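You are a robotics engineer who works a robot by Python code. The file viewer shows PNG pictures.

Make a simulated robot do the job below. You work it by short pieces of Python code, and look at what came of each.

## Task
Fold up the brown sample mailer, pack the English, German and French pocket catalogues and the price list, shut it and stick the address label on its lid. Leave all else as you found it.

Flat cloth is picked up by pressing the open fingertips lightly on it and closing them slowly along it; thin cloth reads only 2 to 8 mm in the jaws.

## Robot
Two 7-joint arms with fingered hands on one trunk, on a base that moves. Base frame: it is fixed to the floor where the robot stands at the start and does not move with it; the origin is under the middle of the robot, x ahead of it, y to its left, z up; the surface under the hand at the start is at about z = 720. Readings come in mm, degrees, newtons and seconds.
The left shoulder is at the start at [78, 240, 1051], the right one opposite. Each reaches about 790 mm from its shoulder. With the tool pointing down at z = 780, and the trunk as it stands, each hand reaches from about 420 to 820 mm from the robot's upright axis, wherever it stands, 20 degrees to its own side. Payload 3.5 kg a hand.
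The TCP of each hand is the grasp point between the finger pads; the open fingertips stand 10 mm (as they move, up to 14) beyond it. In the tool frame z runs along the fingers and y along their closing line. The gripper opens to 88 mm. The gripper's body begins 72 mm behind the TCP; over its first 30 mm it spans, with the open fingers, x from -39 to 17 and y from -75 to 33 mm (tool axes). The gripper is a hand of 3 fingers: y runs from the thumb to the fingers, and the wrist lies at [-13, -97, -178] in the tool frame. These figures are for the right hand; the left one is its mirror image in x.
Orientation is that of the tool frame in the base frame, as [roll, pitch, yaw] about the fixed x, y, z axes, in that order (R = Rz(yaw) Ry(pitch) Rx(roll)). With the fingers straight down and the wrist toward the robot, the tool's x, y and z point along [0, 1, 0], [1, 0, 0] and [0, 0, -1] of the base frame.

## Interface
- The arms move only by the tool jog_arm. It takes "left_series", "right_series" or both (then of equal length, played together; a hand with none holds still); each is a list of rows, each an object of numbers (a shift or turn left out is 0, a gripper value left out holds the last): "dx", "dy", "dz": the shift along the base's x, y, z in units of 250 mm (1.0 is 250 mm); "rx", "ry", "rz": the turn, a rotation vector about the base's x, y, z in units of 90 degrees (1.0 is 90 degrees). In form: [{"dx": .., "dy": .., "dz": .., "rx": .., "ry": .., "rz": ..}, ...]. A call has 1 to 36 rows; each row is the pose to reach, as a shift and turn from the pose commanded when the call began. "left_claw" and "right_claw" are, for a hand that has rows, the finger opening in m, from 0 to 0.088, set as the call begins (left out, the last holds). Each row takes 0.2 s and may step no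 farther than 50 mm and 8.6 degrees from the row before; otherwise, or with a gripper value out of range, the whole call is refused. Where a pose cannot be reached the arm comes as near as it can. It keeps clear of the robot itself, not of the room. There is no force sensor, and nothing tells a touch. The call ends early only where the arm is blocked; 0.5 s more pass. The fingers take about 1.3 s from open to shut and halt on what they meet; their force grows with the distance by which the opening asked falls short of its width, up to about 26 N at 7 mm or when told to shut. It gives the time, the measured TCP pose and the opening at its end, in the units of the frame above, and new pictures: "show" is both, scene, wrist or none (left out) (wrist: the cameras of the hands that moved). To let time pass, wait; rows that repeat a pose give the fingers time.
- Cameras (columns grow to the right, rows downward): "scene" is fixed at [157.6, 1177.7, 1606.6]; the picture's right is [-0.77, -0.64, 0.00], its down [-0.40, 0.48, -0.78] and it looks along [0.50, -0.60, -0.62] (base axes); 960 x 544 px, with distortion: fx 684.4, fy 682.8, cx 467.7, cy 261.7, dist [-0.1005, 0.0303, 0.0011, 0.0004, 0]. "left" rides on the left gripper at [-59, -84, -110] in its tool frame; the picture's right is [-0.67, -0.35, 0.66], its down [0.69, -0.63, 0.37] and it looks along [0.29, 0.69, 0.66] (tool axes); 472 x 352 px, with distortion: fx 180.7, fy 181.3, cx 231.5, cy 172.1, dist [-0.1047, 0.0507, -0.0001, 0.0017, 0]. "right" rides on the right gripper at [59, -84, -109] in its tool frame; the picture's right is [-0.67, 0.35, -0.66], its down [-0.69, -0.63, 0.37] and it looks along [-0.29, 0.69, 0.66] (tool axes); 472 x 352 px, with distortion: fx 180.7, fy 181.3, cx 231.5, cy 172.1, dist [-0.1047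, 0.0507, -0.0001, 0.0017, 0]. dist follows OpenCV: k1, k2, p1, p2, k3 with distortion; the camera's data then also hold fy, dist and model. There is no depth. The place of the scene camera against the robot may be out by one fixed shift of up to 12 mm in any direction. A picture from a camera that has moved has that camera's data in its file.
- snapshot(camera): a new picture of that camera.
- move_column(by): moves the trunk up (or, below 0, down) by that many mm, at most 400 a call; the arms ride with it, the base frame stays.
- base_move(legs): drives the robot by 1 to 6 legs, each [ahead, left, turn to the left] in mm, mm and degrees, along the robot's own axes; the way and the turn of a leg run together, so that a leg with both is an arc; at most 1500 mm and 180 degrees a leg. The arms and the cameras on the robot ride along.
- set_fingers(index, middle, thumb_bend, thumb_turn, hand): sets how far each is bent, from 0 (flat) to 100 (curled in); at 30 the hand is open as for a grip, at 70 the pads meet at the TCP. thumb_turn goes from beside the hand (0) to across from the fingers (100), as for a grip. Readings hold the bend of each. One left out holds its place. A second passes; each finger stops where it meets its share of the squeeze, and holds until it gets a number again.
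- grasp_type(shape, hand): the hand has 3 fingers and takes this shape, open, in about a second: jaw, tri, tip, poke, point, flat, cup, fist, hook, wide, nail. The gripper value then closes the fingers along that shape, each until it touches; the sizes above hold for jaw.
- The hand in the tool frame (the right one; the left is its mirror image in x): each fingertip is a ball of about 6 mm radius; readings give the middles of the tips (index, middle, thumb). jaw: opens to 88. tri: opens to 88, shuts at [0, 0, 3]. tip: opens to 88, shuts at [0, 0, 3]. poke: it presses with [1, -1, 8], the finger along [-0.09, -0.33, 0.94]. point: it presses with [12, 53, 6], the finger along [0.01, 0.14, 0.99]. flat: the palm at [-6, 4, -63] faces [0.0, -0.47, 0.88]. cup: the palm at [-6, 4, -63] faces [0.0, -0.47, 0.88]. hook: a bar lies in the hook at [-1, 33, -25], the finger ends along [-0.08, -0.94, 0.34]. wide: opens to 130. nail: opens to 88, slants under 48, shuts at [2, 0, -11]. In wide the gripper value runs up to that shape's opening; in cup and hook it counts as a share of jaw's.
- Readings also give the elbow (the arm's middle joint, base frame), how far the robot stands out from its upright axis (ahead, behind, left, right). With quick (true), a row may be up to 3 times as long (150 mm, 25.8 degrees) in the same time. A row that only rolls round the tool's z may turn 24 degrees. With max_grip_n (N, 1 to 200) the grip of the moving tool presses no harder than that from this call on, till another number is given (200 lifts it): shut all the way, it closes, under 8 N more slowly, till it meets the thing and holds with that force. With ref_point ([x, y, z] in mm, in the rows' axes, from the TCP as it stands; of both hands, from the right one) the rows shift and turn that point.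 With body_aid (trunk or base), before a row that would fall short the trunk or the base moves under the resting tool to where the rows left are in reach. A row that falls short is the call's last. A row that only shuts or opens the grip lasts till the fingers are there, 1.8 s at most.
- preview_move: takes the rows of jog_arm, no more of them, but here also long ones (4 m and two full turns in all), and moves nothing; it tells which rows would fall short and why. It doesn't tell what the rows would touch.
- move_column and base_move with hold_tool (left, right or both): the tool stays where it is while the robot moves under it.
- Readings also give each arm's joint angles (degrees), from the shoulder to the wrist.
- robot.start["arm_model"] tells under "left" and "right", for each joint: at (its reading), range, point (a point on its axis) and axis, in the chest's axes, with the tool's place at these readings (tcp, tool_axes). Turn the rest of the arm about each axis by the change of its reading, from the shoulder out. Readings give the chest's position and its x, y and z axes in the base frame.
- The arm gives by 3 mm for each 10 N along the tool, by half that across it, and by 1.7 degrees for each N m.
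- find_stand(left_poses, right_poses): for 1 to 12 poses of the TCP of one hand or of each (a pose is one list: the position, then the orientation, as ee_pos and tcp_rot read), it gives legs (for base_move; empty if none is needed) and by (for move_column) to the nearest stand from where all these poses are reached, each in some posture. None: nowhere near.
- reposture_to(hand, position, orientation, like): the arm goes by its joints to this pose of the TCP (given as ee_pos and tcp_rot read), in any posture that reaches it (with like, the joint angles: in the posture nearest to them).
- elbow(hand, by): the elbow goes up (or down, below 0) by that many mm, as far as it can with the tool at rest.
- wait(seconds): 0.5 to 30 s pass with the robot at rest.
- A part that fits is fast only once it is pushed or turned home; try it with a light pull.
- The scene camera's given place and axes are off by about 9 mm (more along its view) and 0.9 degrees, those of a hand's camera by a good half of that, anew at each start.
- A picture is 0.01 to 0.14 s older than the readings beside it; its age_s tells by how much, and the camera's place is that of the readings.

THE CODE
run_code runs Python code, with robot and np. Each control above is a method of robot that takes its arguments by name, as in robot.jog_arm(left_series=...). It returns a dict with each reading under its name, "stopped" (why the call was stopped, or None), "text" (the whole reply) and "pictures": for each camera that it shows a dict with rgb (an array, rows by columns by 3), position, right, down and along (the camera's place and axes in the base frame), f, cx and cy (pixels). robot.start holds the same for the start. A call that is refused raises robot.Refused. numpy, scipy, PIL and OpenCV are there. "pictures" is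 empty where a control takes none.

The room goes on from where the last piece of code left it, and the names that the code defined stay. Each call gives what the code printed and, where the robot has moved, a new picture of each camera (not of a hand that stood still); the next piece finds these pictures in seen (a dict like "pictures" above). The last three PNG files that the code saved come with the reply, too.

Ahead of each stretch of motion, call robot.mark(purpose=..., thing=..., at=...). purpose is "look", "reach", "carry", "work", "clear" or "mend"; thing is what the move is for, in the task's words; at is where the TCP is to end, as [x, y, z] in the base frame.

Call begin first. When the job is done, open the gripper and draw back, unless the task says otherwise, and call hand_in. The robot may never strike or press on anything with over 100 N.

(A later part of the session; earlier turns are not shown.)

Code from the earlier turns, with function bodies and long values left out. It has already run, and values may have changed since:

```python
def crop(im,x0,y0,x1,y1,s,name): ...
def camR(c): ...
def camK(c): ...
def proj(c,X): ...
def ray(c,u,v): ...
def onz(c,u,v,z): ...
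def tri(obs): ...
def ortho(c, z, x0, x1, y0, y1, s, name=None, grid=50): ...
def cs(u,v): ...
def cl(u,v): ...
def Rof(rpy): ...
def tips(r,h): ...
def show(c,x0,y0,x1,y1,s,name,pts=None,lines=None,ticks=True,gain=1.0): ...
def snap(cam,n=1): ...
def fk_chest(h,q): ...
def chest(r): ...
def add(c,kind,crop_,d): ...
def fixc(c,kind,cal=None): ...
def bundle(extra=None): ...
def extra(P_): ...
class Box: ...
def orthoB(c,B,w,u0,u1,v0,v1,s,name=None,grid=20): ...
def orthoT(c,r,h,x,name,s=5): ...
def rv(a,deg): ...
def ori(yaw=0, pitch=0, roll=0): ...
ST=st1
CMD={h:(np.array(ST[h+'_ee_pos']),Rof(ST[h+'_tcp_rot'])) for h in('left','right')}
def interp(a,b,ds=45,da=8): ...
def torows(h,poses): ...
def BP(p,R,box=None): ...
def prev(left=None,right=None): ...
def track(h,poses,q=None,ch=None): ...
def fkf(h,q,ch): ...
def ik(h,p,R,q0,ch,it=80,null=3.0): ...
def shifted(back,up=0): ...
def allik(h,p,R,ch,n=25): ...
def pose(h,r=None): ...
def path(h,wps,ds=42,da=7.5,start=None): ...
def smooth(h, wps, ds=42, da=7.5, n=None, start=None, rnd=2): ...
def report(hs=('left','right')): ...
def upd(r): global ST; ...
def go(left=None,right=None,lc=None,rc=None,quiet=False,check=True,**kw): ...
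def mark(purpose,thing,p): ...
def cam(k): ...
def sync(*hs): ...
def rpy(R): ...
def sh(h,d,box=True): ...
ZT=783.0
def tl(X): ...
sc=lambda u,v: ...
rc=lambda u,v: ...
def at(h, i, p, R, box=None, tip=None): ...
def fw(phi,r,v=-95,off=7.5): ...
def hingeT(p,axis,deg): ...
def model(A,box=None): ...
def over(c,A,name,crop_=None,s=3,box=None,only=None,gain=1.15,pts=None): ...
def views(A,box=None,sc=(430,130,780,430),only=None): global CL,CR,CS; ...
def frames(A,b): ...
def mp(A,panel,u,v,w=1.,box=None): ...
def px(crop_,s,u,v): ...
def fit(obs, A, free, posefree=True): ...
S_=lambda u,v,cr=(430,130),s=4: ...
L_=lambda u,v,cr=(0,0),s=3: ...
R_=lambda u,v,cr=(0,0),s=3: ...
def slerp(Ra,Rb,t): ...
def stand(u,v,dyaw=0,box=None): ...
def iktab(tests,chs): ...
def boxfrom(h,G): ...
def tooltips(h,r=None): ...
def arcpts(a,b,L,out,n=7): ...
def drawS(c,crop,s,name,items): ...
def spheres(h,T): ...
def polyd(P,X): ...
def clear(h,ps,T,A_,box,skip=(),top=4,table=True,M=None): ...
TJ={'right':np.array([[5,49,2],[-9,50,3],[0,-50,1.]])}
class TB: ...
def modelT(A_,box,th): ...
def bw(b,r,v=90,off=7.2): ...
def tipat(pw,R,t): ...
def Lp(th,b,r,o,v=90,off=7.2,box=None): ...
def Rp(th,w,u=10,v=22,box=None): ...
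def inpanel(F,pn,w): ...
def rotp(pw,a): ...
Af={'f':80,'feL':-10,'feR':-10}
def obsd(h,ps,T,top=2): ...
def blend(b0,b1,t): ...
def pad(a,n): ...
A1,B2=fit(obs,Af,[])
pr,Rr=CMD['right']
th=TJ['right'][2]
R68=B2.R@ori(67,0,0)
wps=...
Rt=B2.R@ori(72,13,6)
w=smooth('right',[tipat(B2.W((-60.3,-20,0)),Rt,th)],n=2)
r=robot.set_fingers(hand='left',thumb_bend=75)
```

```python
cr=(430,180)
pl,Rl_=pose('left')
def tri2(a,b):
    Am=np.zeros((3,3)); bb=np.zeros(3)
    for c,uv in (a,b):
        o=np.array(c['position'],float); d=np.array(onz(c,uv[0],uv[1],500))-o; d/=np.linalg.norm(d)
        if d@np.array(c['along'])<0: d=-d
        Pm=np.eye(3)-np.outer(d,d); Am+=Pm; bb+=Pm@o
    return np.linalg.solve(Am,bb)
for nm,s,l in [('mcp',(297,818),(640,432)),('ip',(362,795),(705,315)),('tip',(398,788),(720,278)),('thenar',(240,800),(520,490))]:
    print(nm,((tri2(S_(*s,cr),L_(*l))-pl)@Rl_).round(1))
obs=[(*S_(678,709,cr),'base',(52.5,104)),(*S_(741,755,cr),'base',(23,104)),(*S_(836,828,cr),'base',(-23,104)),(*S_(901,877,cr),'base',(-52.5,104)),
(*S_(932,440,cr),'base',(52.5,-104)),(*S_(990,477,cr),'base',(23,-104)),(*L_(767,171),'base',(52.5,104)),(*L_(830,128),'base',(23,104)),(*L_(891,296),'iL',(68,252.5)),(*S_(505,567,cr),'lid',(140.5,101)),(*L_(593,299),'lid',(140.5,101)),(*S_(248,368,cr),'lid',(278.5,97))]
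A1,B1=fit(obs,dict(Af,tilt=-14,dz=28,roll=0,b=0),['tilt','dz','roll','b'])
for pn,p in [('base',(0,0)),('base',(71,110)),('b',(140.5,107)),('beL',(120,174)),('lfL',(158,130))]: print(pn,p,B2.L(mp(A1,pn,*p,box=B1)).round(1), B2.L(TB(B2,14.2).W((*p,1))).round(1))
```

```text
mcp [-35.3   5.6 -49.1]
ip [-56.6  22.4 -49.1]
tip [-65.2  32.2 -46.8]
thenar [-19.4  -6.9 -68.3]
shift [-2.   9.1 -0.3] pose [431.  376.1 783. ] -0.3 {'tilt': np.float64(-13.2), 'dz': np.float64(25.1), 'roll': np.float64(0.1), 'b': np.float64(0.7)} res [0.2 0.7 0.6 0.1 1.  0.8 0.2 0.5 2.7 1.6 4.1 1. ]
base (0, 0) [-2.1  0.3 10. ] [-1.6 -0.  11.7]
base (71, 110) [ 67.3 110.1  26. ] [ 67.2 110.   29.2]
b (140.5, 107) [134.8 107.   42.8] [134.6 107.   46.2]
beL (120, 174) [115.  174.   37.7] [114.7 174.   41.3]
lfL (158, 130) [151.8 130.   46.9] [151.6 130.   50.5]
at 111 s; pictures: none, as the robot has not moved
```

```python
_sp2=spheres
THUMB={'left':None,'right':None}
def spheres(h,T):
    S=_sp2(h,T)
    if THUMB[h] is not None: S=[s for s in S if not s[0].startswith('th')]+[('th%d'%i,np.array(q[:3],float),q[3]) for i,q in enumerate(THUMB[h])]
    return S
THUMB['left']=[(-12,-18,-78,16),(-19,-7,-68,15),(-28,0,-58,12),(-36,6,-50,9),(-46,14,-49,7.5),(-56,22,-49,8),(-63,31,-46,6)]
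TF=np.array([[-9.7,81.2,-20.3],[8.8,89.9,-16.9],[-63,31,-46.]])
M13=modelT(dict(Af,b=0.7),B2,13.1); T13=TB(B2,13.1)
ch=chest(ST); ql=np.array(ST['left_joint angles'])
res=[]
Mk={k:M13[k] for k in ('b','lid','beL','lfL','oL','iL')}
for yaw in (-78,-84,-90):
 for pit in (12,16,20,24):
  for roll in (0,-8,-16):
   R=ori(yaw,pit,roll); ok=ik('left',*tipat(B2.W((135,85,20)),R,TF[0]),ql,ch)
   if ok[1]>0.5 or ok[0][3]<25: continue
   for u in (126,132,138,144):
    for w in (12,16,20,24,28):
     ps=tipat(B2.W((u,85,w)),R,TF[0])
     if T13.L(ps[0]+R@TF[2])[2]<5: continue
     c=clear('left',ps,TF,None,B2,M=Mk,top=3)
     res.append((c[0][0],yaw,pit,roll,u,w,int(ok[0][3]),c))
res.sort(key=lambda x:-x[0])
for x in res[:14]: print(x)
```

```text
(-4.4, -84, 16, -16, 132, 28, 42, [(-4.4, 'b', 'idx5'), (-4.3, 'beL', 'idx4'), (-4.3, 'lfL', 'idx4')])
(-5.1, -78, 12, 0, 126, 24, 69, [(-5.1, 'beL', 'idx4'), (-5.0, 'b', 'idx5'), (-2.7, 'lfL', 'mid3')])
(-5.2, -84, 12, -16, 132, 24, 42, [(-5.2, 'b', 'idx4'), (-4.5, 'lfL', 'idx4'), (-4.2, 'beL', 'idx4')])
(-5.2, -84, 24, -16, 132, 20, 41, [(-5.2, 'beL', 'th4'), (3.4, 'b', 'idx4'), (4.7, 'lfL', 'idx4')])
(-5.4, -84, 12, -16, 132, 28, 42, [(-5.4, 'lfL', 'mid2'), (-5.3, 'b', 'idx5'), (-4.7, 'lid', 'idx5')])
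(-5.5, -78, 16, -8, 138, 28, 61, [(-5.5, 'lfL', 'mid2'), (-4.9, 'beL', 'th3'), (-4.0, 'b', 'idx5')])
(-5.6, -90, 24, -8, 138, 28, 31, [(-5.6, 'beL', 'th5'), (-4.9, 'lfL', 'idx3'), (-0.2, 'b', 'idx5')])
(-5.7, -78, 12, -8, 138, 24, 62, [(-5.7, 'lfL', 'idx4'), (-5.1, 'b', 'idx4'), (-3.6, 'beL', 'th3')])
(-5.7, -78, 12, -16, 132, 28, 54, [(-5.7, 'b', 'idx5'), (-4.4, 'beL', 'idx4'), (-4.2, 'lfL', 'mid2')])
(-5.7, -78, 16, -8, 132, 28, 61, [(-5.7, 'b', 'idx5'), (-5.2, 'beL', 'idx4'), (-3.1, 'lfL', 'mid3')])
(-5.7, -78, 24, -16, 138, 20, 54, [(-5.7, 'beL', 'th1'), (3.8, 'lfL', 'idx4'), (4.1, 'b', 'idx4')])
(-5.7, -84, 12, 0, 126, 24, 60, [(-5.7, 'beL', 'idx4'), (-5.1, 'b', 'idx4'), (-4.7, 'lfL', 'mid3')])
(-5.7, -84, 16, -8, 132, 28, 51, [(-5.7, 'lfL', 'mid2'), (-5.5, 'beL', 'th2'), (-5.3, 'b', 'idx5')])
(-5.7, -84, 20, -16, 132, 16, 41, [(-5.7, 'beL', 'th4'), (4.7, 'table', 'mid7'), (5.0, 'b', 'idx4')])
at 111 s; pictures: none, as the robot has not moved
```

```python
r=robot.set_fingers(hand='left',thumb_bend=0); upd(r)
print(r['left_bend'],r['left_fingertips'],r['stopped'])
views(A1,B1,sc=(430,180,830,480))
```

```text
[0.0, 0.0, 2.0, 1.0] [[-9.1, 81.0, -21.5], [8.8, 89.9, -16.9], [-90.7, -38.3, -75.7]] None
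at 115 s; pictures: scene, left, a.png, b.png, c.png
```

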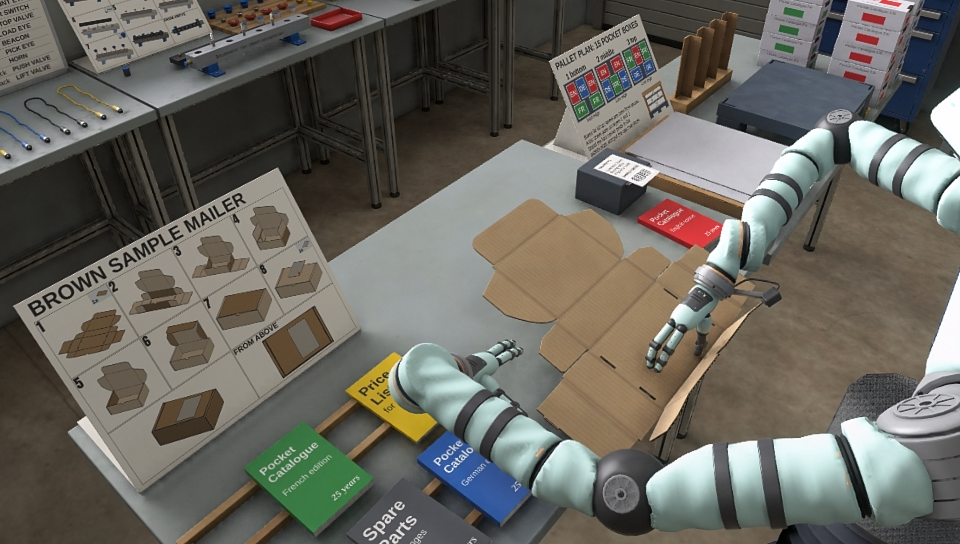

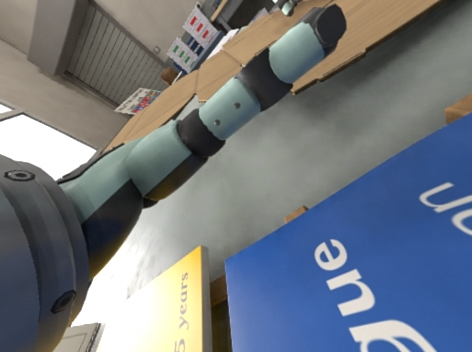

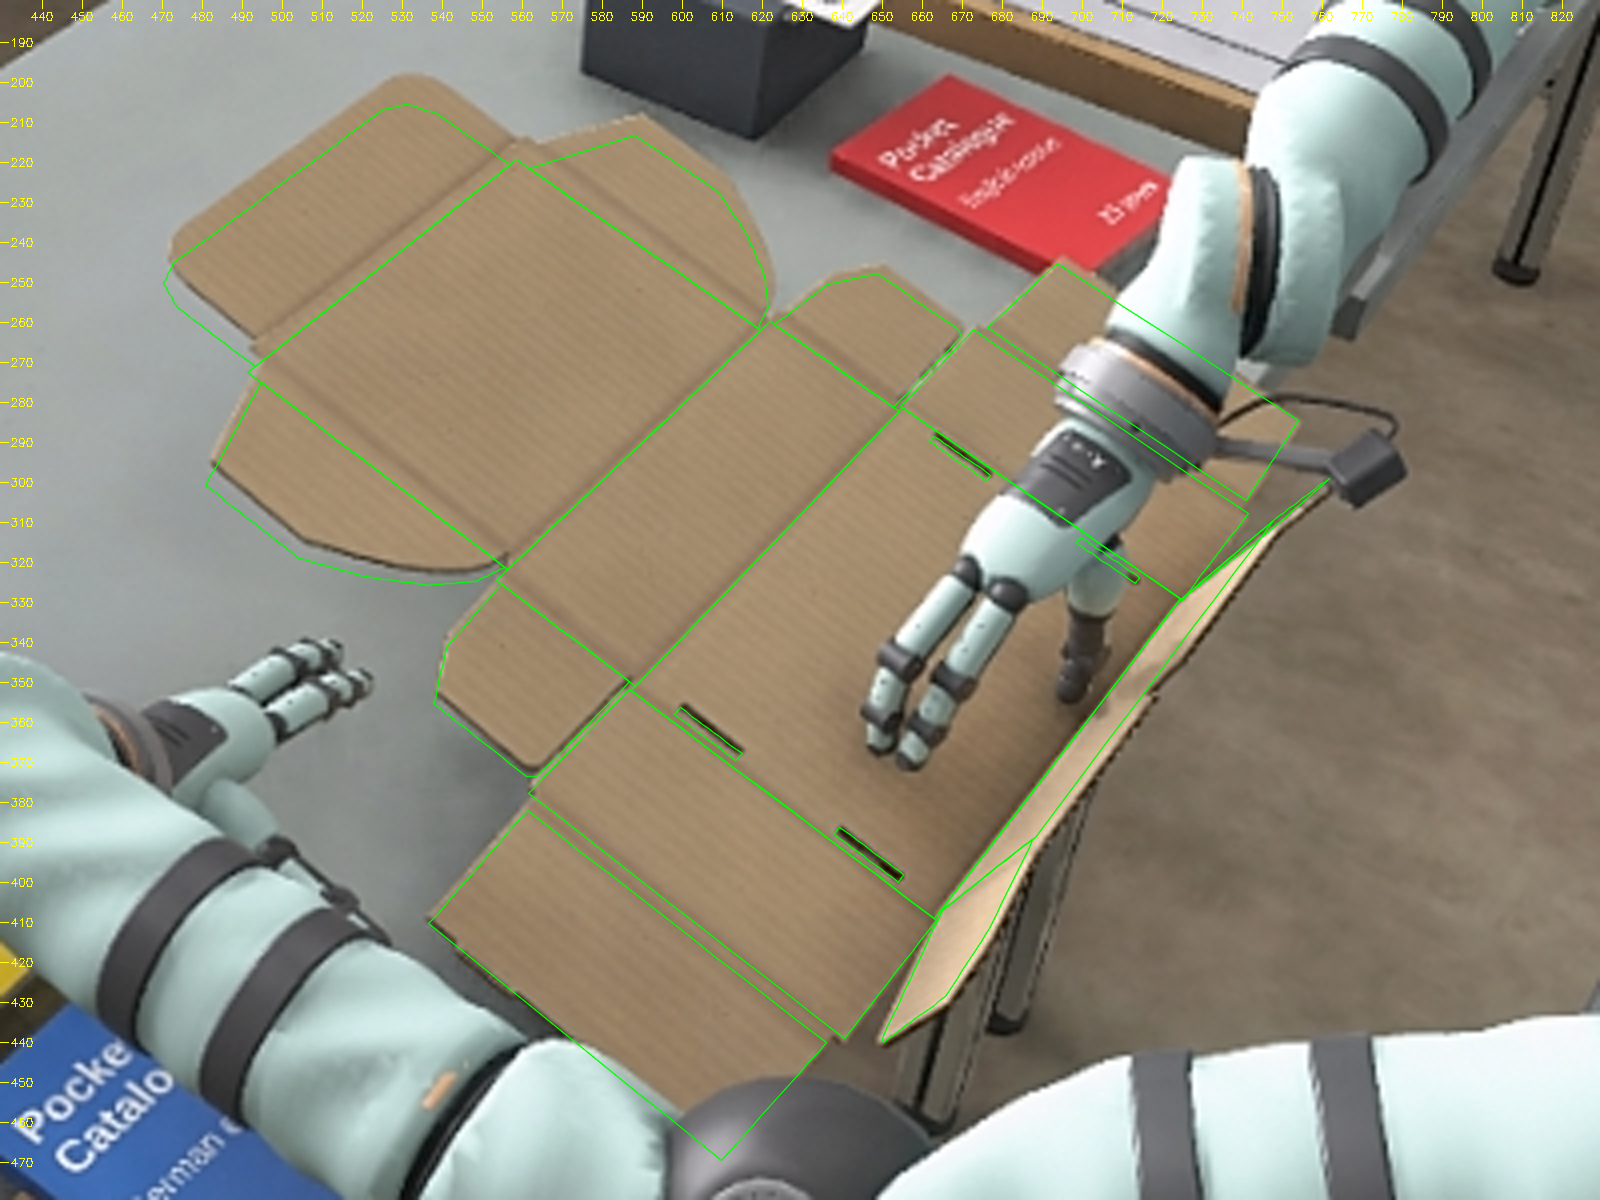

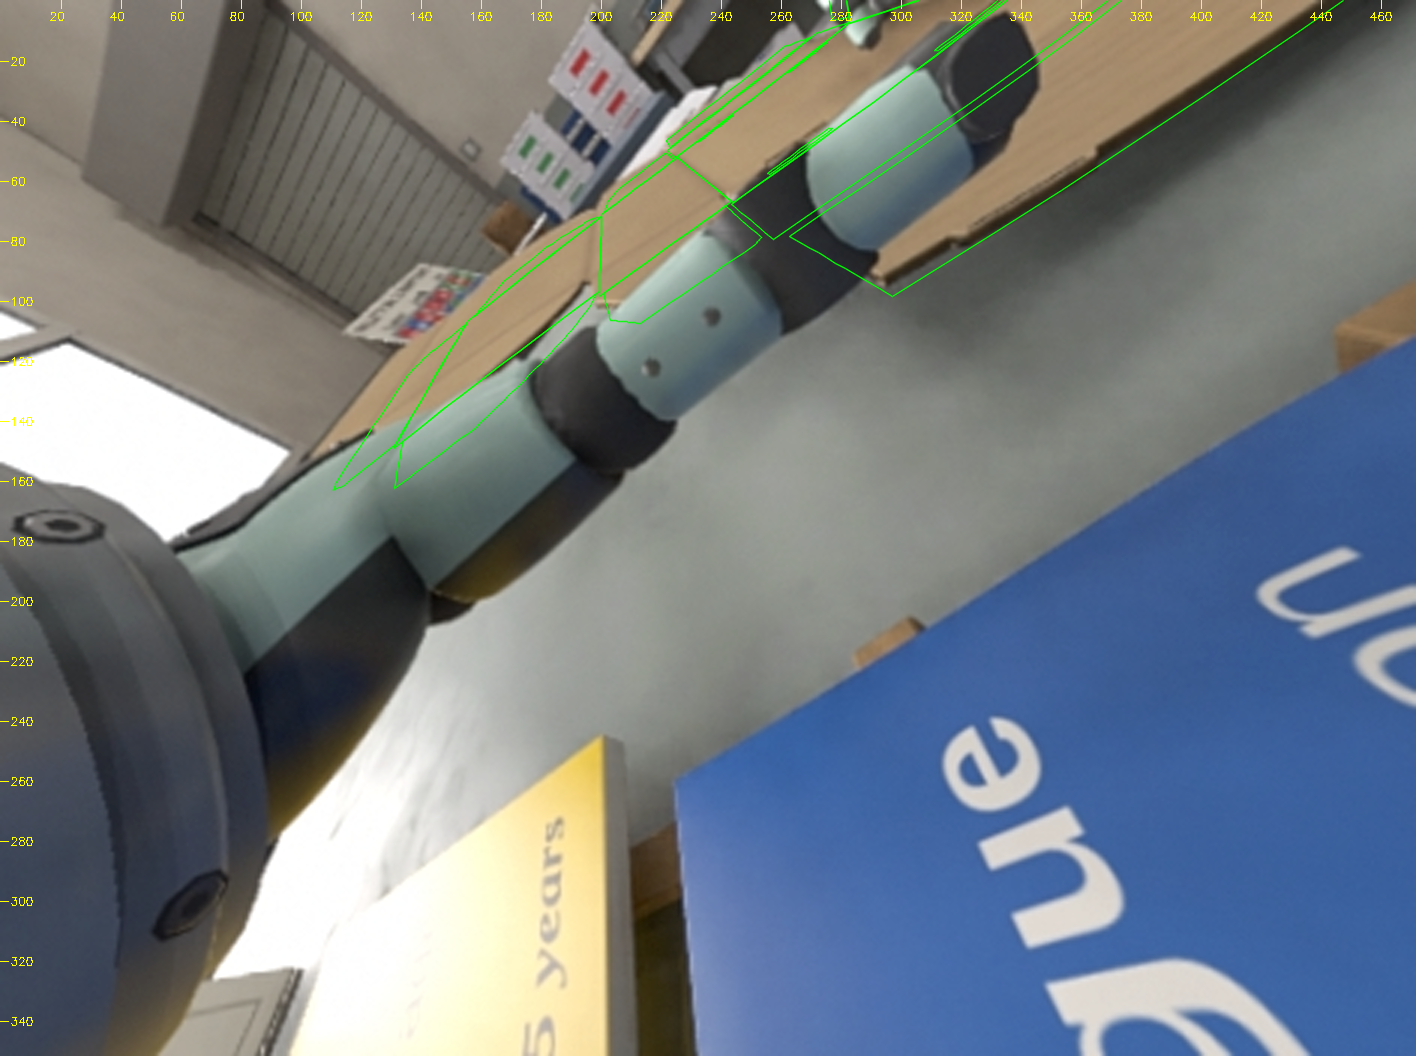

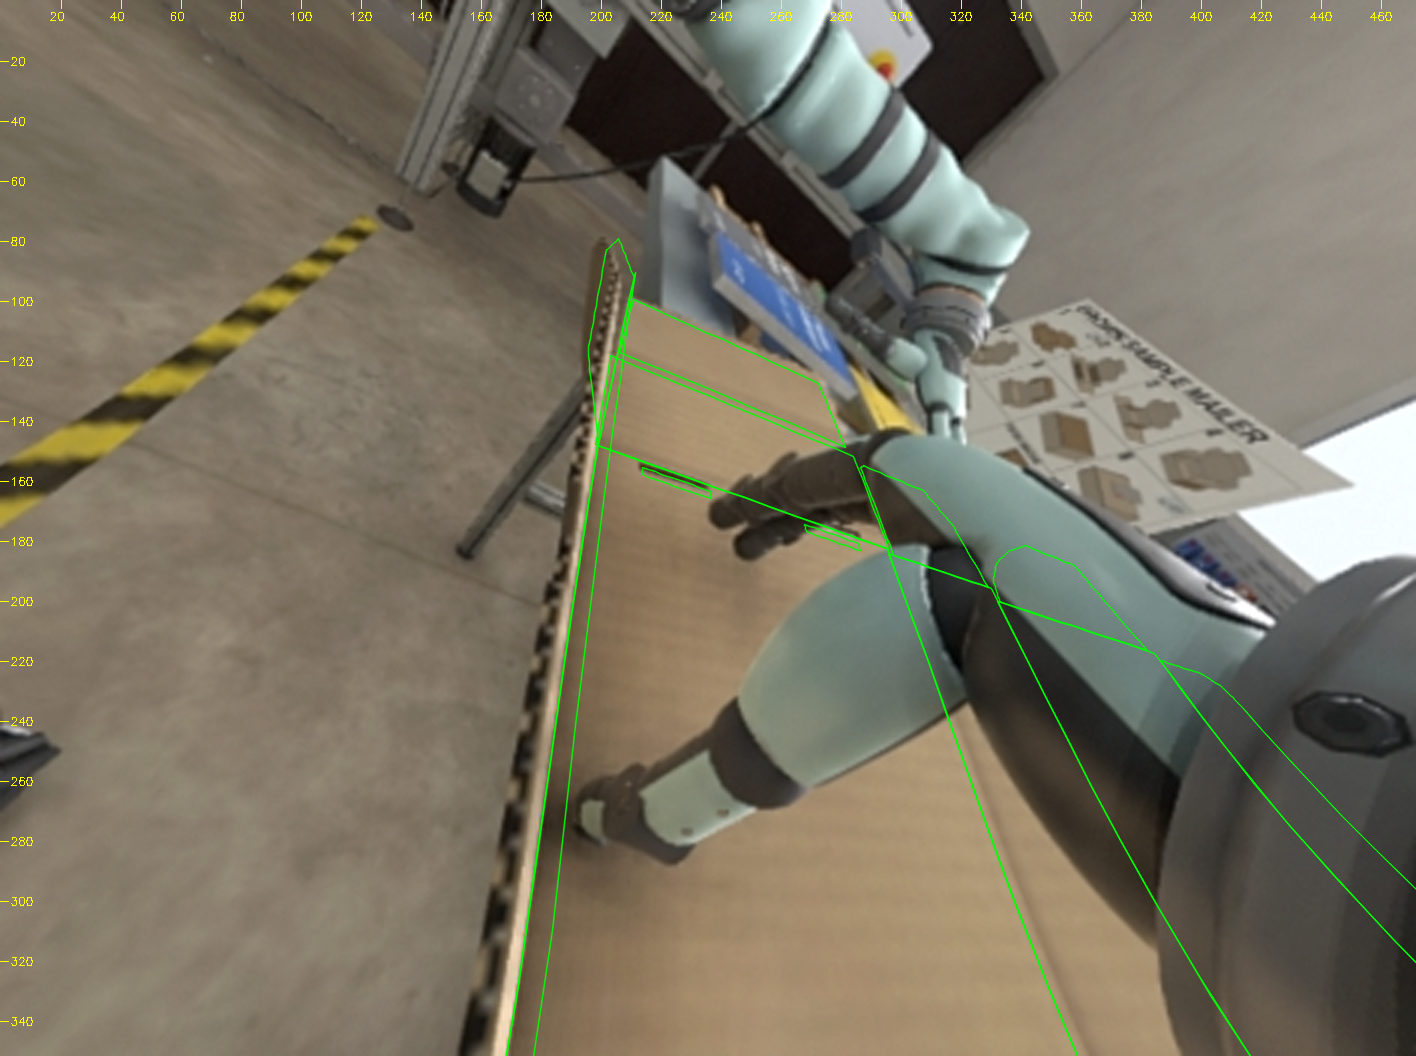

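```python
THUMB['left']=[(-12,-20,-80,16),(-24,-21,-79,14),(-36,-22,-78,11),(-45,-24,-78,8.5),(-56,-27,-77,7),(-68,-30,-77,7.5),(-80,-34,-76,6.5),(-90.7,-38.3,-75.7,6)]
TF=np.array([[-9.5,81.1,-21],[8.8,89.9,-16.9],[-90.7,-38.3,-75.7]])
M13=modelT(dict(Af,b=0.7),B2,13.5); Mk={k:M13[k] for k in ('b','lid','beL','lfL','oL','iL')}
res=[]
for yaw in (-80,-86,-92):
 for pit in (16,20,23):
  for roll in (-4,-10,-16):
   R=ori(yaw,pit,roll); ok=ik('left',*tipat(B2.W((135,85,16)),R,TF[0]),ql,ch)
   if ok[1]>0.5 or ok[0][3]<25: continue
   for u in (128,134,140):
    for w in (12,15,18,22):
     ps=tipat(B2.W((u,85,w)),R,TF[0])
     if T13.L(ps[0]+R@TF[2])[2]<5: continue
     c=clear('left',ps,TF,None,B2,M=Mk,top=4)
     res.append((c[0][0],yaw,pit,roll,u,w,int(ok[0][3]),c))
res.sort(key=lambda x:-x[0])
for x in res[:14]: print(x)
```

```text
(4.4, -86, 20, -10, 140, 15, 42, [(4.4, 'lfL', 'idx3'), (4.9, 'iL', 'th6'), (5.0, 'table', 'mid7'), (5.4, 'beL', 'palm')])
(4.1, -86, 23, -16, 140, 18, 34, [(4.1, 'lfL', 'idx3'), (6.6, 'table', 'mid7'), (7.1, 'beL', 'idx1'), (8.1, 'b', 'idx4')])
(3.6, -86, 23, -16, 140, 15, 34, [(3.6, 'table', 'mid7'), (5.4, 'iL', 'th6'), (7.1, 'lfL', 'idx3'), (8.2, 'beL', 'palm')])
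(3.2, -92, 16, -4, 140, 12, 36, [(3.2, 'lfL', 'idx2'), (3.2, 'table', 'mid7'), (3.5, 'iL', 'th7'), (7.6, 'beL', 'idx2')])
(3.1, -86, 20, -16, 140, 15, 35, [(3.1, 'table', 'mid7'), (5.2, 'lfL', 'idx3'), (7.9, 'beL', 'idx1'), (9.5, 'b', 'idx4')])
(3.0, -86, 23, -16, 134, 15, 34, [(3.0, 'beL', 'palm'), (3.6, 'table', 'mid7'), (5.5, 'iL', 'th5'), (7.7, 'lfL', 'idx3')])
(2.6, -86, 20, -16, 134, 15, 35, [(2.6, 'beL', 'palm'), (3.1, 'table', 'mid7'), (5.6, 'lfL', 'idx3'), (7.1, 'b', 'idx4')])
(2.5, -86, 16, -4, 140, 12, 50, [(2.5, 'beL', 'palm'), (3.2, 'table', 'mid7'), (3.6, 'iL', 'th6'), (4.3, 'lfL', 'idx3')])
(2.5, -92, 16, -4, 134, 12, 36, [(2.5, 'beL', 'idx2'), (3.2, 'table', 'mid7'), (4.2, 'iL', 'th7'), (4.5, 'lfL', 'idx3')])
(2.2, -86, 20, -16, 140, 18, 35, [(2.2, 'lfL', 'idx3'), (6.1, 'table', 'mid7'), (6.8, 'beL', 'idx2'), (7.1, 'b', 'idx4')])
(2.0, -86, 23, -16, 134, 18, 34, [(2.0, 'beL', 'idx1'), (5.0, 'lfL', 'idx3'), (5.7, 'b', 'idx4'), (6.6, 'table', 'mid7')])
(1.9, -86, 16, -16, 134, 15, 36, [(1.9, 'beL', 'idx1'), (2.5, 'table', 'mid7'), (2.9, 'lfL', 'idx3'), (5.4, 'b', 'idx4')])
(1.9, -86, 16, -16, 140, 15, 36, [(1.9, 'lfL', 'idx2'), (2.5, 'table', 'mid7'), (7.6, 'beL', 'idx2'), (8.2, 'b', 'idx4')])
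(1.9, -86, 20, -10, 140, 12, 42, [(1.9, 'iL', 'th6'), (2.0, 'table', 'mid7'), (5.9, 'beL', 'palm'), (7.4, 'lfL', 'idx3')])
at 115 s; pictures: none, as the robot has not moved
```

```python
Ri=B2.R@ori(-86,21,-12)
ins=[tipat(B2.W((146,150,22)),B2.R@ori(-85,15,-4),TF[0]),tipat(B2.W((141,118,17)),B2.R@ori(-86,19,-9),TF[0]),tipat(B2.W((139.5,98,16)),B2.R@ori(-86,21,-12),TF[0]),tipat(B2.W((139,85,16)),Ri,TF[0])]
for ps in ins: print(clear('left',ps,TF,None,B2,M=Mk,top=3),obsd('left',ps,TF))
print(prev(left=ins))
TL=TF
plan=[(0,27,68,(-86,21,-12),85,17),(0,40,67,(-87,25,-14),85,13),(0,55,66,(-89,28,-15),85,10),(0,70,65,(-91,28,-15),85,8),(0,85,64,(-93,26,-12),85,7.2),(0,100,64,(-94,22,-8),85,7.2),(0,118,63,(-94,16,-4),85,7.2),(0,132,60,(-94,10,0),85,7.2),(0,143,57,(-94,5,0),85,7.2)]
for x in plan:
    ps=Lp(*x); M=model(dict(Af,b=x[1]),B2)
    print(x[1],B2.L(ps[0]+ps[1]@TF[0]).round(),clear('left',ps,TF,None,B2,M=M,top=4),obsd('left',ps,TF,1))
print(prev(left=ins+[Lp(*x) for x in plan]))
```

```text
[(13.0, 'table', 'mid7'), (16.4, 'beL', 'idx5'), (21.7, 'iL', 'th6')] [(24.9, 'german', 'flange'), (30.6, 'price', 'flange')]
[(7.1, 'table', 'mid7'), (8.2, 'beL', 'idx3'), (8.4, 'iL', 'th6')] [(16.3, 'price', 'flange'), (19.1, 'german', 'fl2')]
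[(5.5, 'table', 'mid7'), (6.2, 'iL', 'th6'), (6.7, 'beL', 'idx2')] [(14.7, 'price', 'fl2'), (18.4, 'german', 'fl2')]
[(4.3, 'lfL', 'idx3'), (5.3, 'beL', 'idx1'), (5.5, 'table', 'mid7')] [(18.2, 'price', 'fl2'), (26.3, 'german', 'fl2')]
every row is in reach
left fingertips at the last pose, as now bent (base frame): [[572.0, 459.0, 800.0], [591.0, 452.0, 795.0], [487.0, 584.0, 823.0]]
27 [139.  85.  17.] [(-6.3, 'lfL', 'idx3'), (0.7, 'lid', 'idx5'), (2.1, 'b', 'idx5'), (4.1, 'beL', 'idx4')] [(18.8, 'price', 'fl2')]
40 [131.  85.  34.] [(-4.8, 'lfL', 'idx3'), (0.3, 'lid', 'idx5'), (1.6, 'b', 'idx5'), (4.1, 'beL', 'idx5')] [(22.3, 'price', 'fl2')]
55 [117.  85.  49.] [(-2.0, 'lfL', 'idx3'), (0.9, 'lid', 'idx5'), (1.4, 'b', 'idx6'), (4.1, 'beL', 'idx5')] [(27.7, 'german', 'wrist')]
70 [101.  85.  59.] [(0.9, 'lfL', 'idx5'), (0.9, 'lid', 'idx6'), (1.0, 'b', 'idx6'), (4.6, 'beL', 'idx5')] [(37.2, 'german', 'wrist')]
85 [84. 85. 64.] [(0.2, 'b', 'idx7'), (1.6, 'lid', 'idx6'), (2.8, 'lfL', 'idx5'), (5.8, 'beL', 'idx5')] [(49.7, 'german', 'fl2')]
100 [67. 85. 65.] [(0.2, 'b', 'idx7'), (2.1, 'lid', 'idx7'), (4.5, 'lfL', 'idx6'), (8.2, 'beL', 'idx5')] [(64.5, 'german', 'cam')]
118 [48. 85. 60.] [(0.2, 'b', 'idx7'), (2.7, 'lid', 'idx7'), (6.5, 'lfL', 'idx6'), (10.9, 'beL', 'idx5')] [(76.8, 'german', 'cam')]
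132 [36. 85. 50.] [(0.2, 'b', 'idx7'), (4.9, 'lid', 'idx7'), (8.9, 'lfL', 'idx6'), (12.9, 'beL', 'idx5')] [(85.3, 'german', 'cam')]
143 [30. 85. 41.] [(0.2, 'b', 'idx7'), (7.4, 'lid', 'idx7'), (11.9, 'lfL', 'idx6'), (14.3, 'beL', 'idx6')] [(94.1, 'german', 'cam')]
every row is in reach
left fingertips at the last pose, as now bent (base frame): [[463.0, 460.0, 825.0], [481.0, 450.0, 822.0], [392.0, 589.0, 868.0]]
at 118 s; pictures: scene
```

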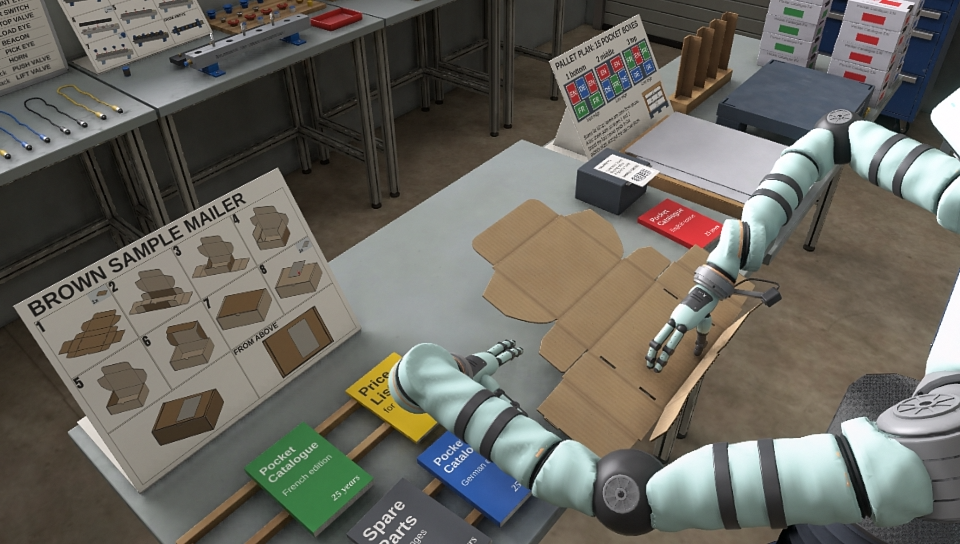

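```python
sync('left')
w=smooth('left',ins,ds=30)
mark('reach','brown sample mailer (under the back wall and lid)',w[-1])
go(left=w,quiet=True)
report()
views(dict(A1,tilt=-14,dz=27),B1,sc=(430,180,830,480))
```

```text
left tcp [135.6 159.5 -35.9] err [ 0.  -1.8 -2.3] [-0.1  0.1 -0.2] open 138.3 tips [[141.3, 91.9, 14.1], [159.1, 83.0, 9.3], [55.0, 217.5, 38.7]] q [68.0, 31.0, -21.0, 38.0, 133.0, -105.0, -45.0]
right tcp [-42.6  33.4  12.2] err [-0.3 -1.3  0. ] [-0.5  0.3  0. ] open 75.0 tips [[-29.7, 80.9, 21.8], [-18.4, 77.5, 18.3], [-57.5, -9.4, 1.1]] q [93.0, 52.0, -90.0, 117.0, 69.0, -27.0, 37.0]
at 120 s; pictures: scene, left, a.png, b.png, c.png
```

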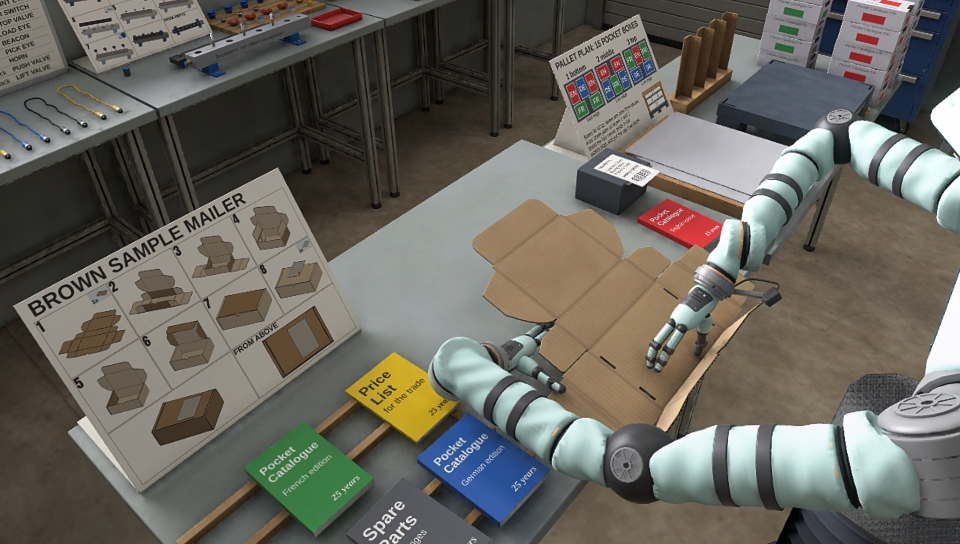

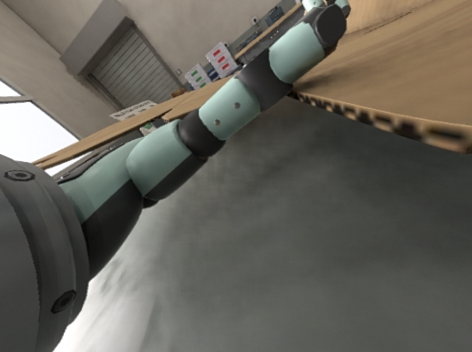

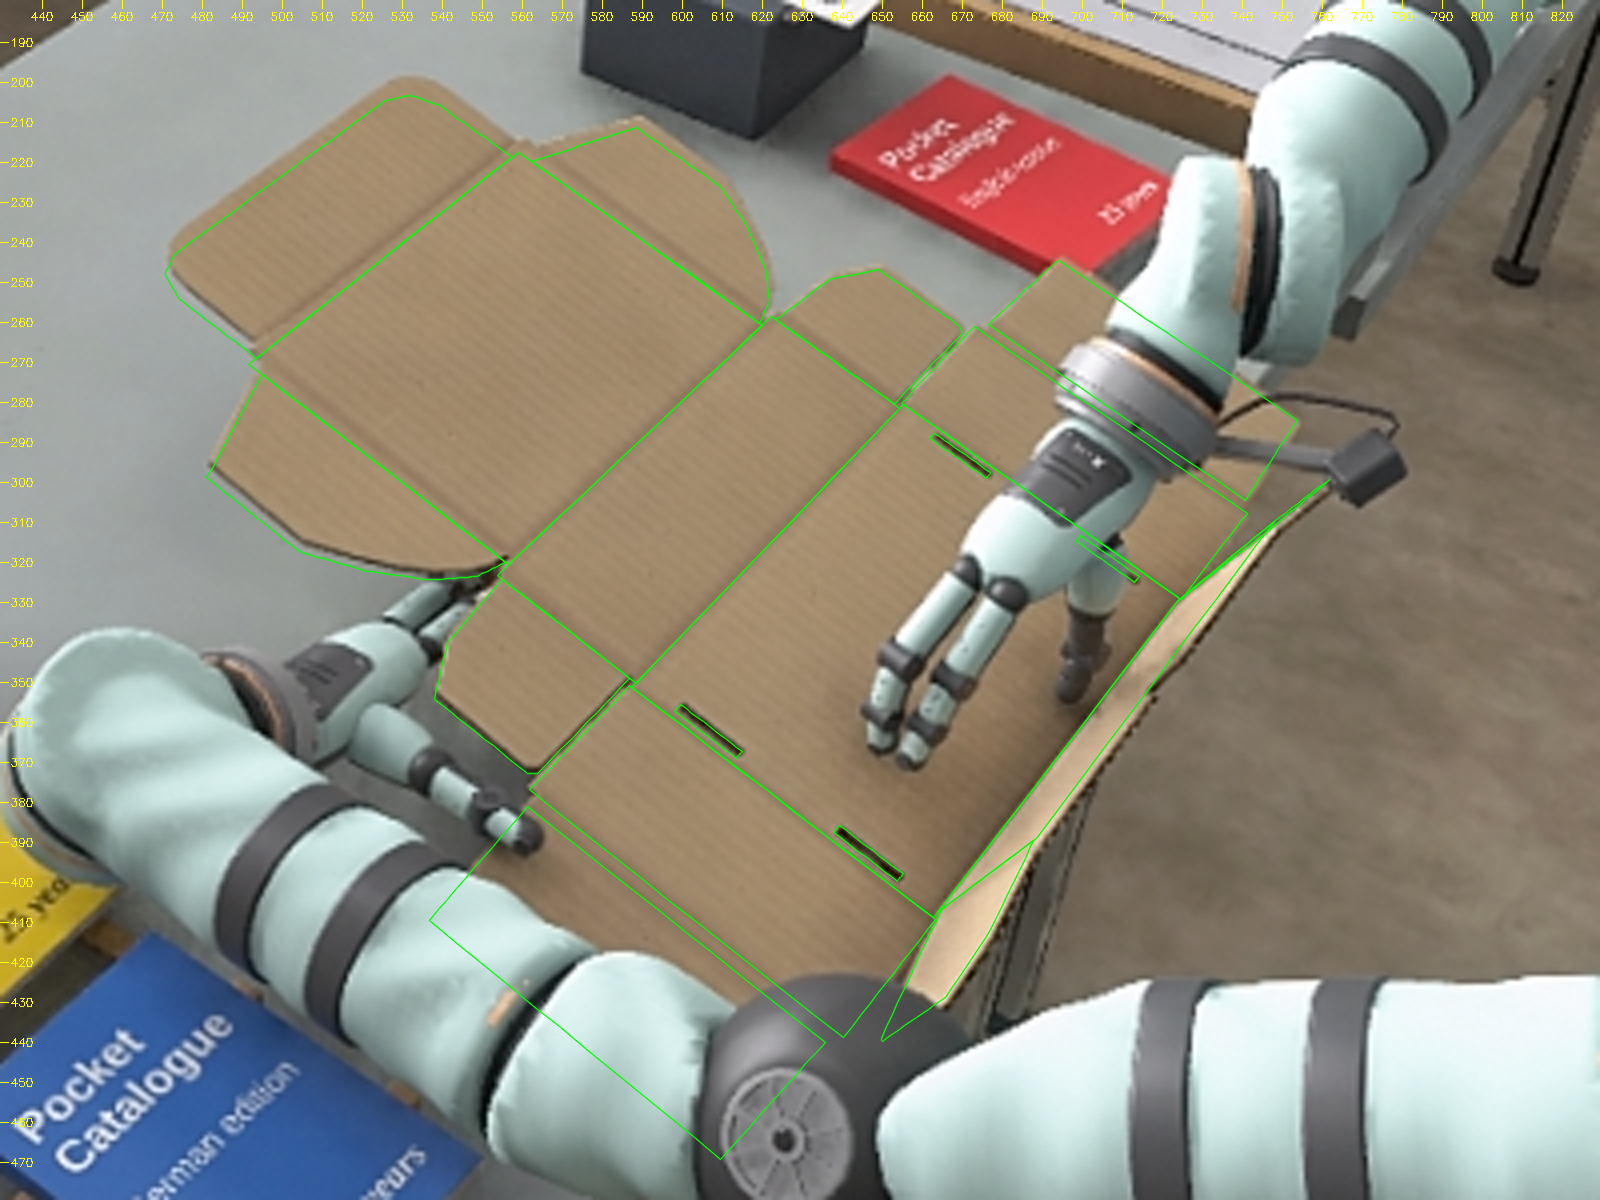

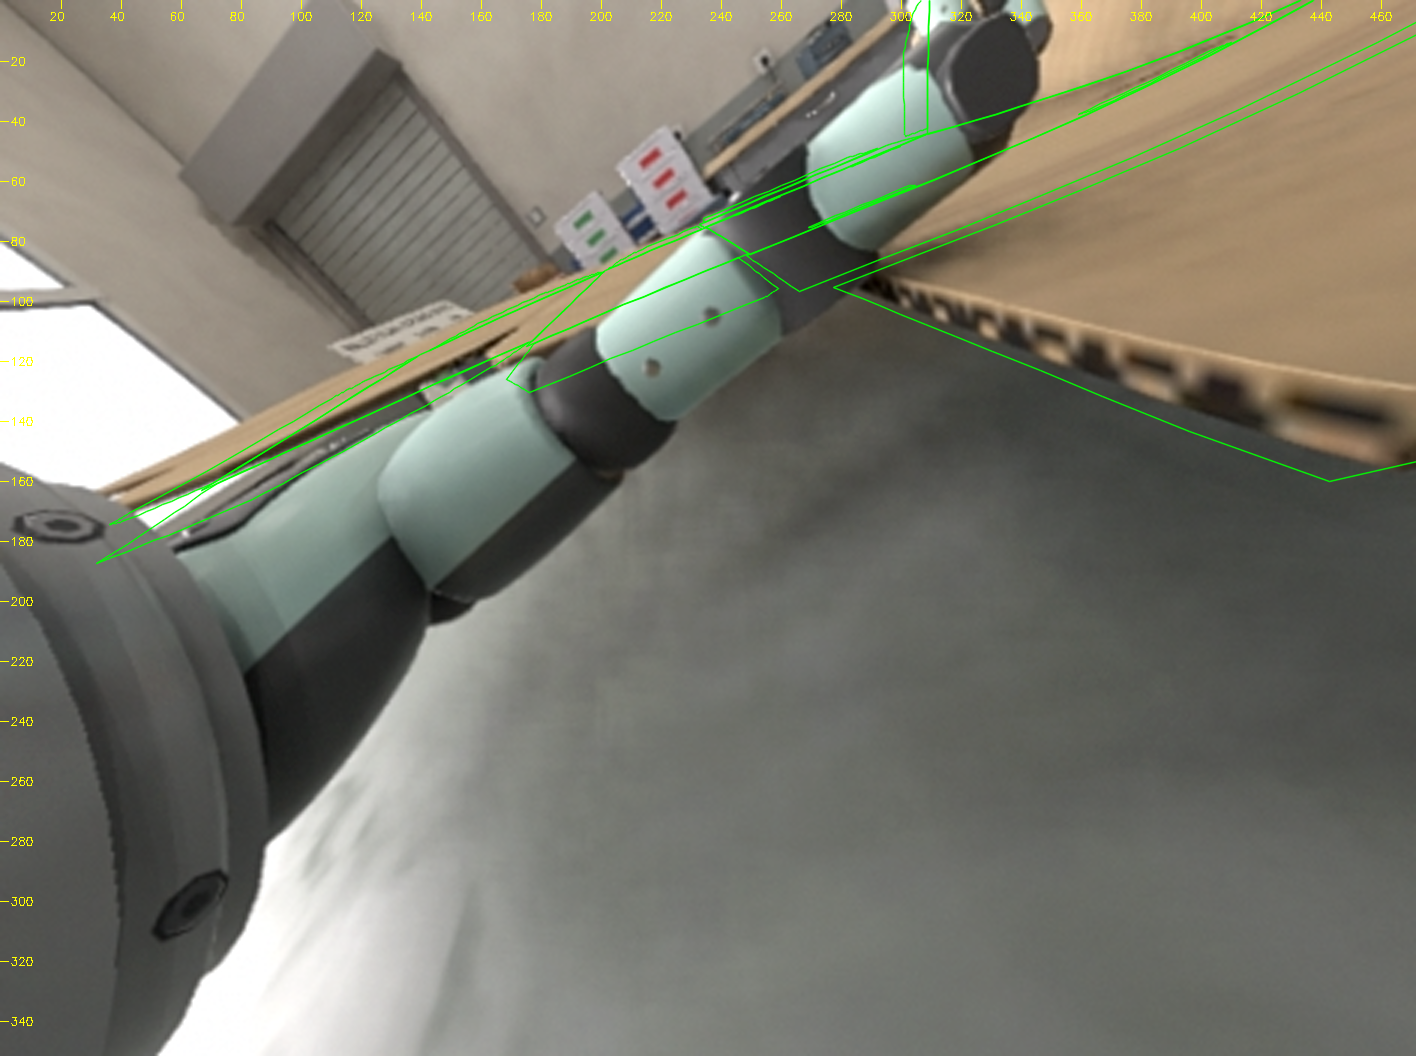

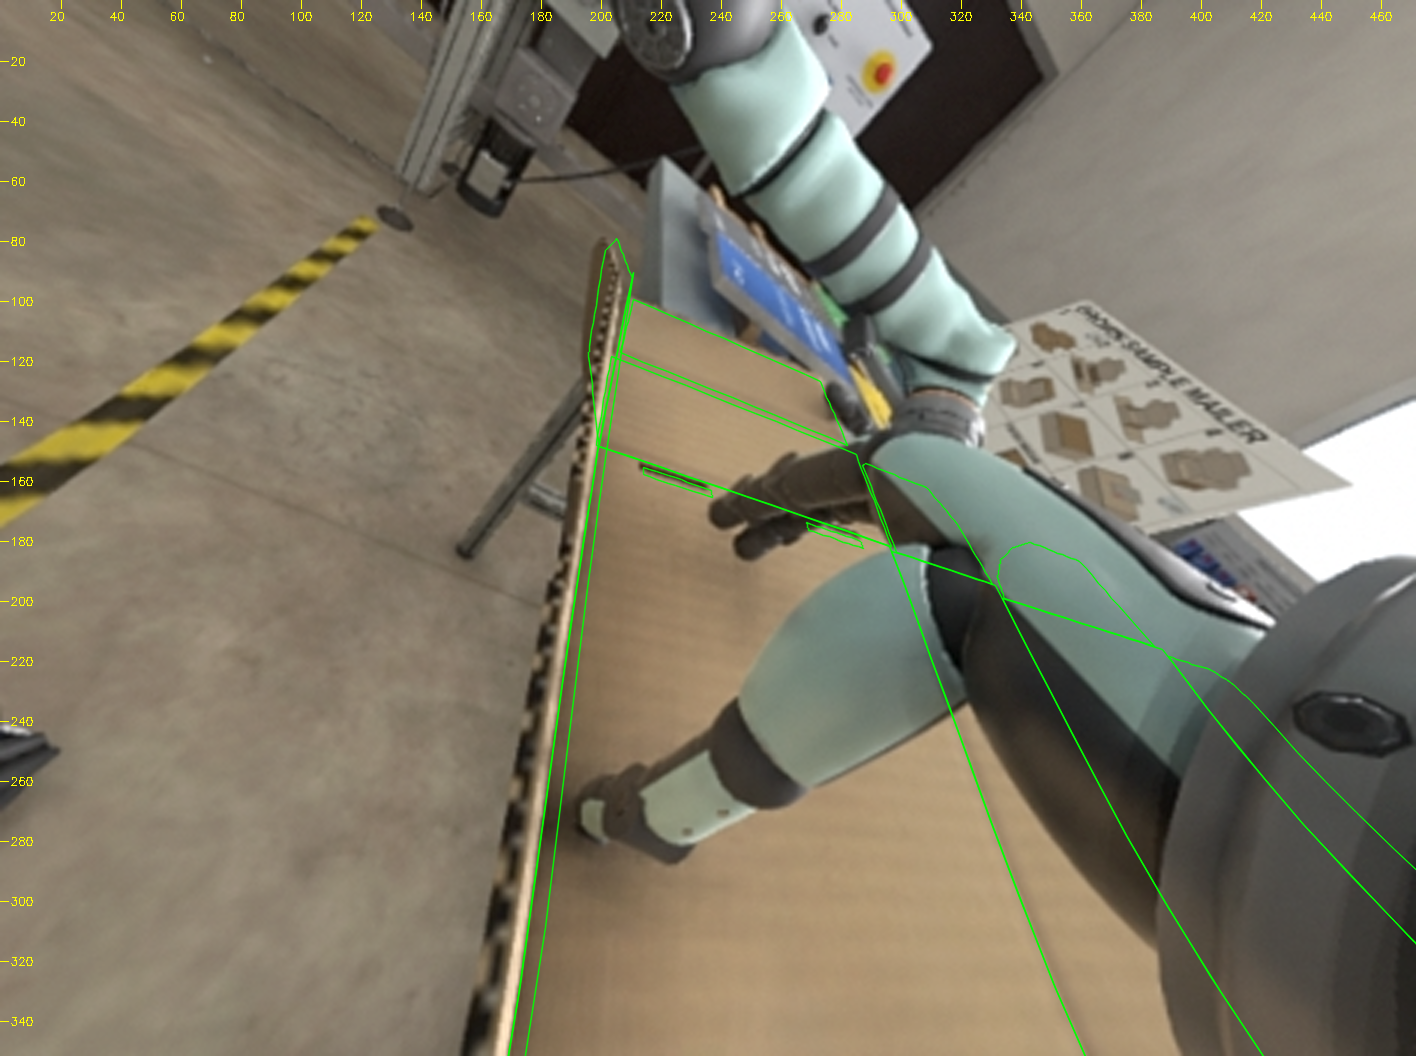

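```python
CMD['left']=(CMD['left'][0]+np.array([0,-1,-1.4]),CMD['left'][1])
pr,Rr=CMD['right']; hov=Rp(11.5,17,u=10); Rh=hov[1]
wps=[(pr+np.array([0,0,5]),Rr),(pr+np.array([3,0,13]),Rr)]+smooth('right',[(pr*0.55+hov[0]*0.45+np.array([0,0,14]),slerp(Rr,Rh,0.5)),hov],start=(pr+np.array([3,0,13]),Rr))+[Rp(11.5,8),Rp(5,8),Rp(0,6),Rp(0,2.5)]
M=modelT(Af,B2,11.5)
for ps in wps[:-3]: print(clear('right',ps,TJ['right'],None,B2,M=M,table=False,top=2))
mark('work','brown sample mailer (hold the base flat)',wps[-1])
go(right=wps,quiet=True)
report()
views(dict(Af,b=25),B2,sc=(430,130,830,430))
```

```text
[(0.2, 'base', 'th7'), (6.1, 'f', 'th7')]
[(7.5, 'base', 'th7'), (11.8, 'f', 'th7')]
[(9.8, 'base', 'th7'), (17.7, 'f', 'th7')]
[(13.6, 'base', 'th7'), (27.5, 'f', 'th7')]
[(15.9, 'base', 'th7'), (37.4, 'f', 'th7')]
[(16.1, 'base', 'th7'), (38.7, 'oL', 'idx7')]
[(11.8, 'base', 'idx7'), (36.8, 'oL', 'idx7')]
[(9.0, 'base', 'idx7'), (34.1, 'b', 'mid7')]
[(-0.0, 'base', 'idx7'), (30.8, 'b', 'mid7')]
left tcp [135.2 160.3 -36.5] err [-0.4 -0.  -1.5] [-0.   0.1 -0. ] open 138.3 tips [[140.8, 93.7, 10.7], [159.0, 83.8, 8.6], [54.5, 218.0, 38.2]] q [68.0, 31.0, -21.0, 38.0, 133.0, -105.0, -45.0]
right tcp [10.6 30.7 10.1] err [-1.1 -0.1  5.1] [ 0.4 -0.3  0.2] open 83.2 tips [[22.7, 77.5, 9.1], [34.0, 75.5, 12.6], [-2.8, -18.8, 7.6]] q [96.0, 43.0, -91.0, 117.0, 48.0, -61.0, 55.0]
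at 123 s; pictures: scene, right, a.png, b.png, c.png
```

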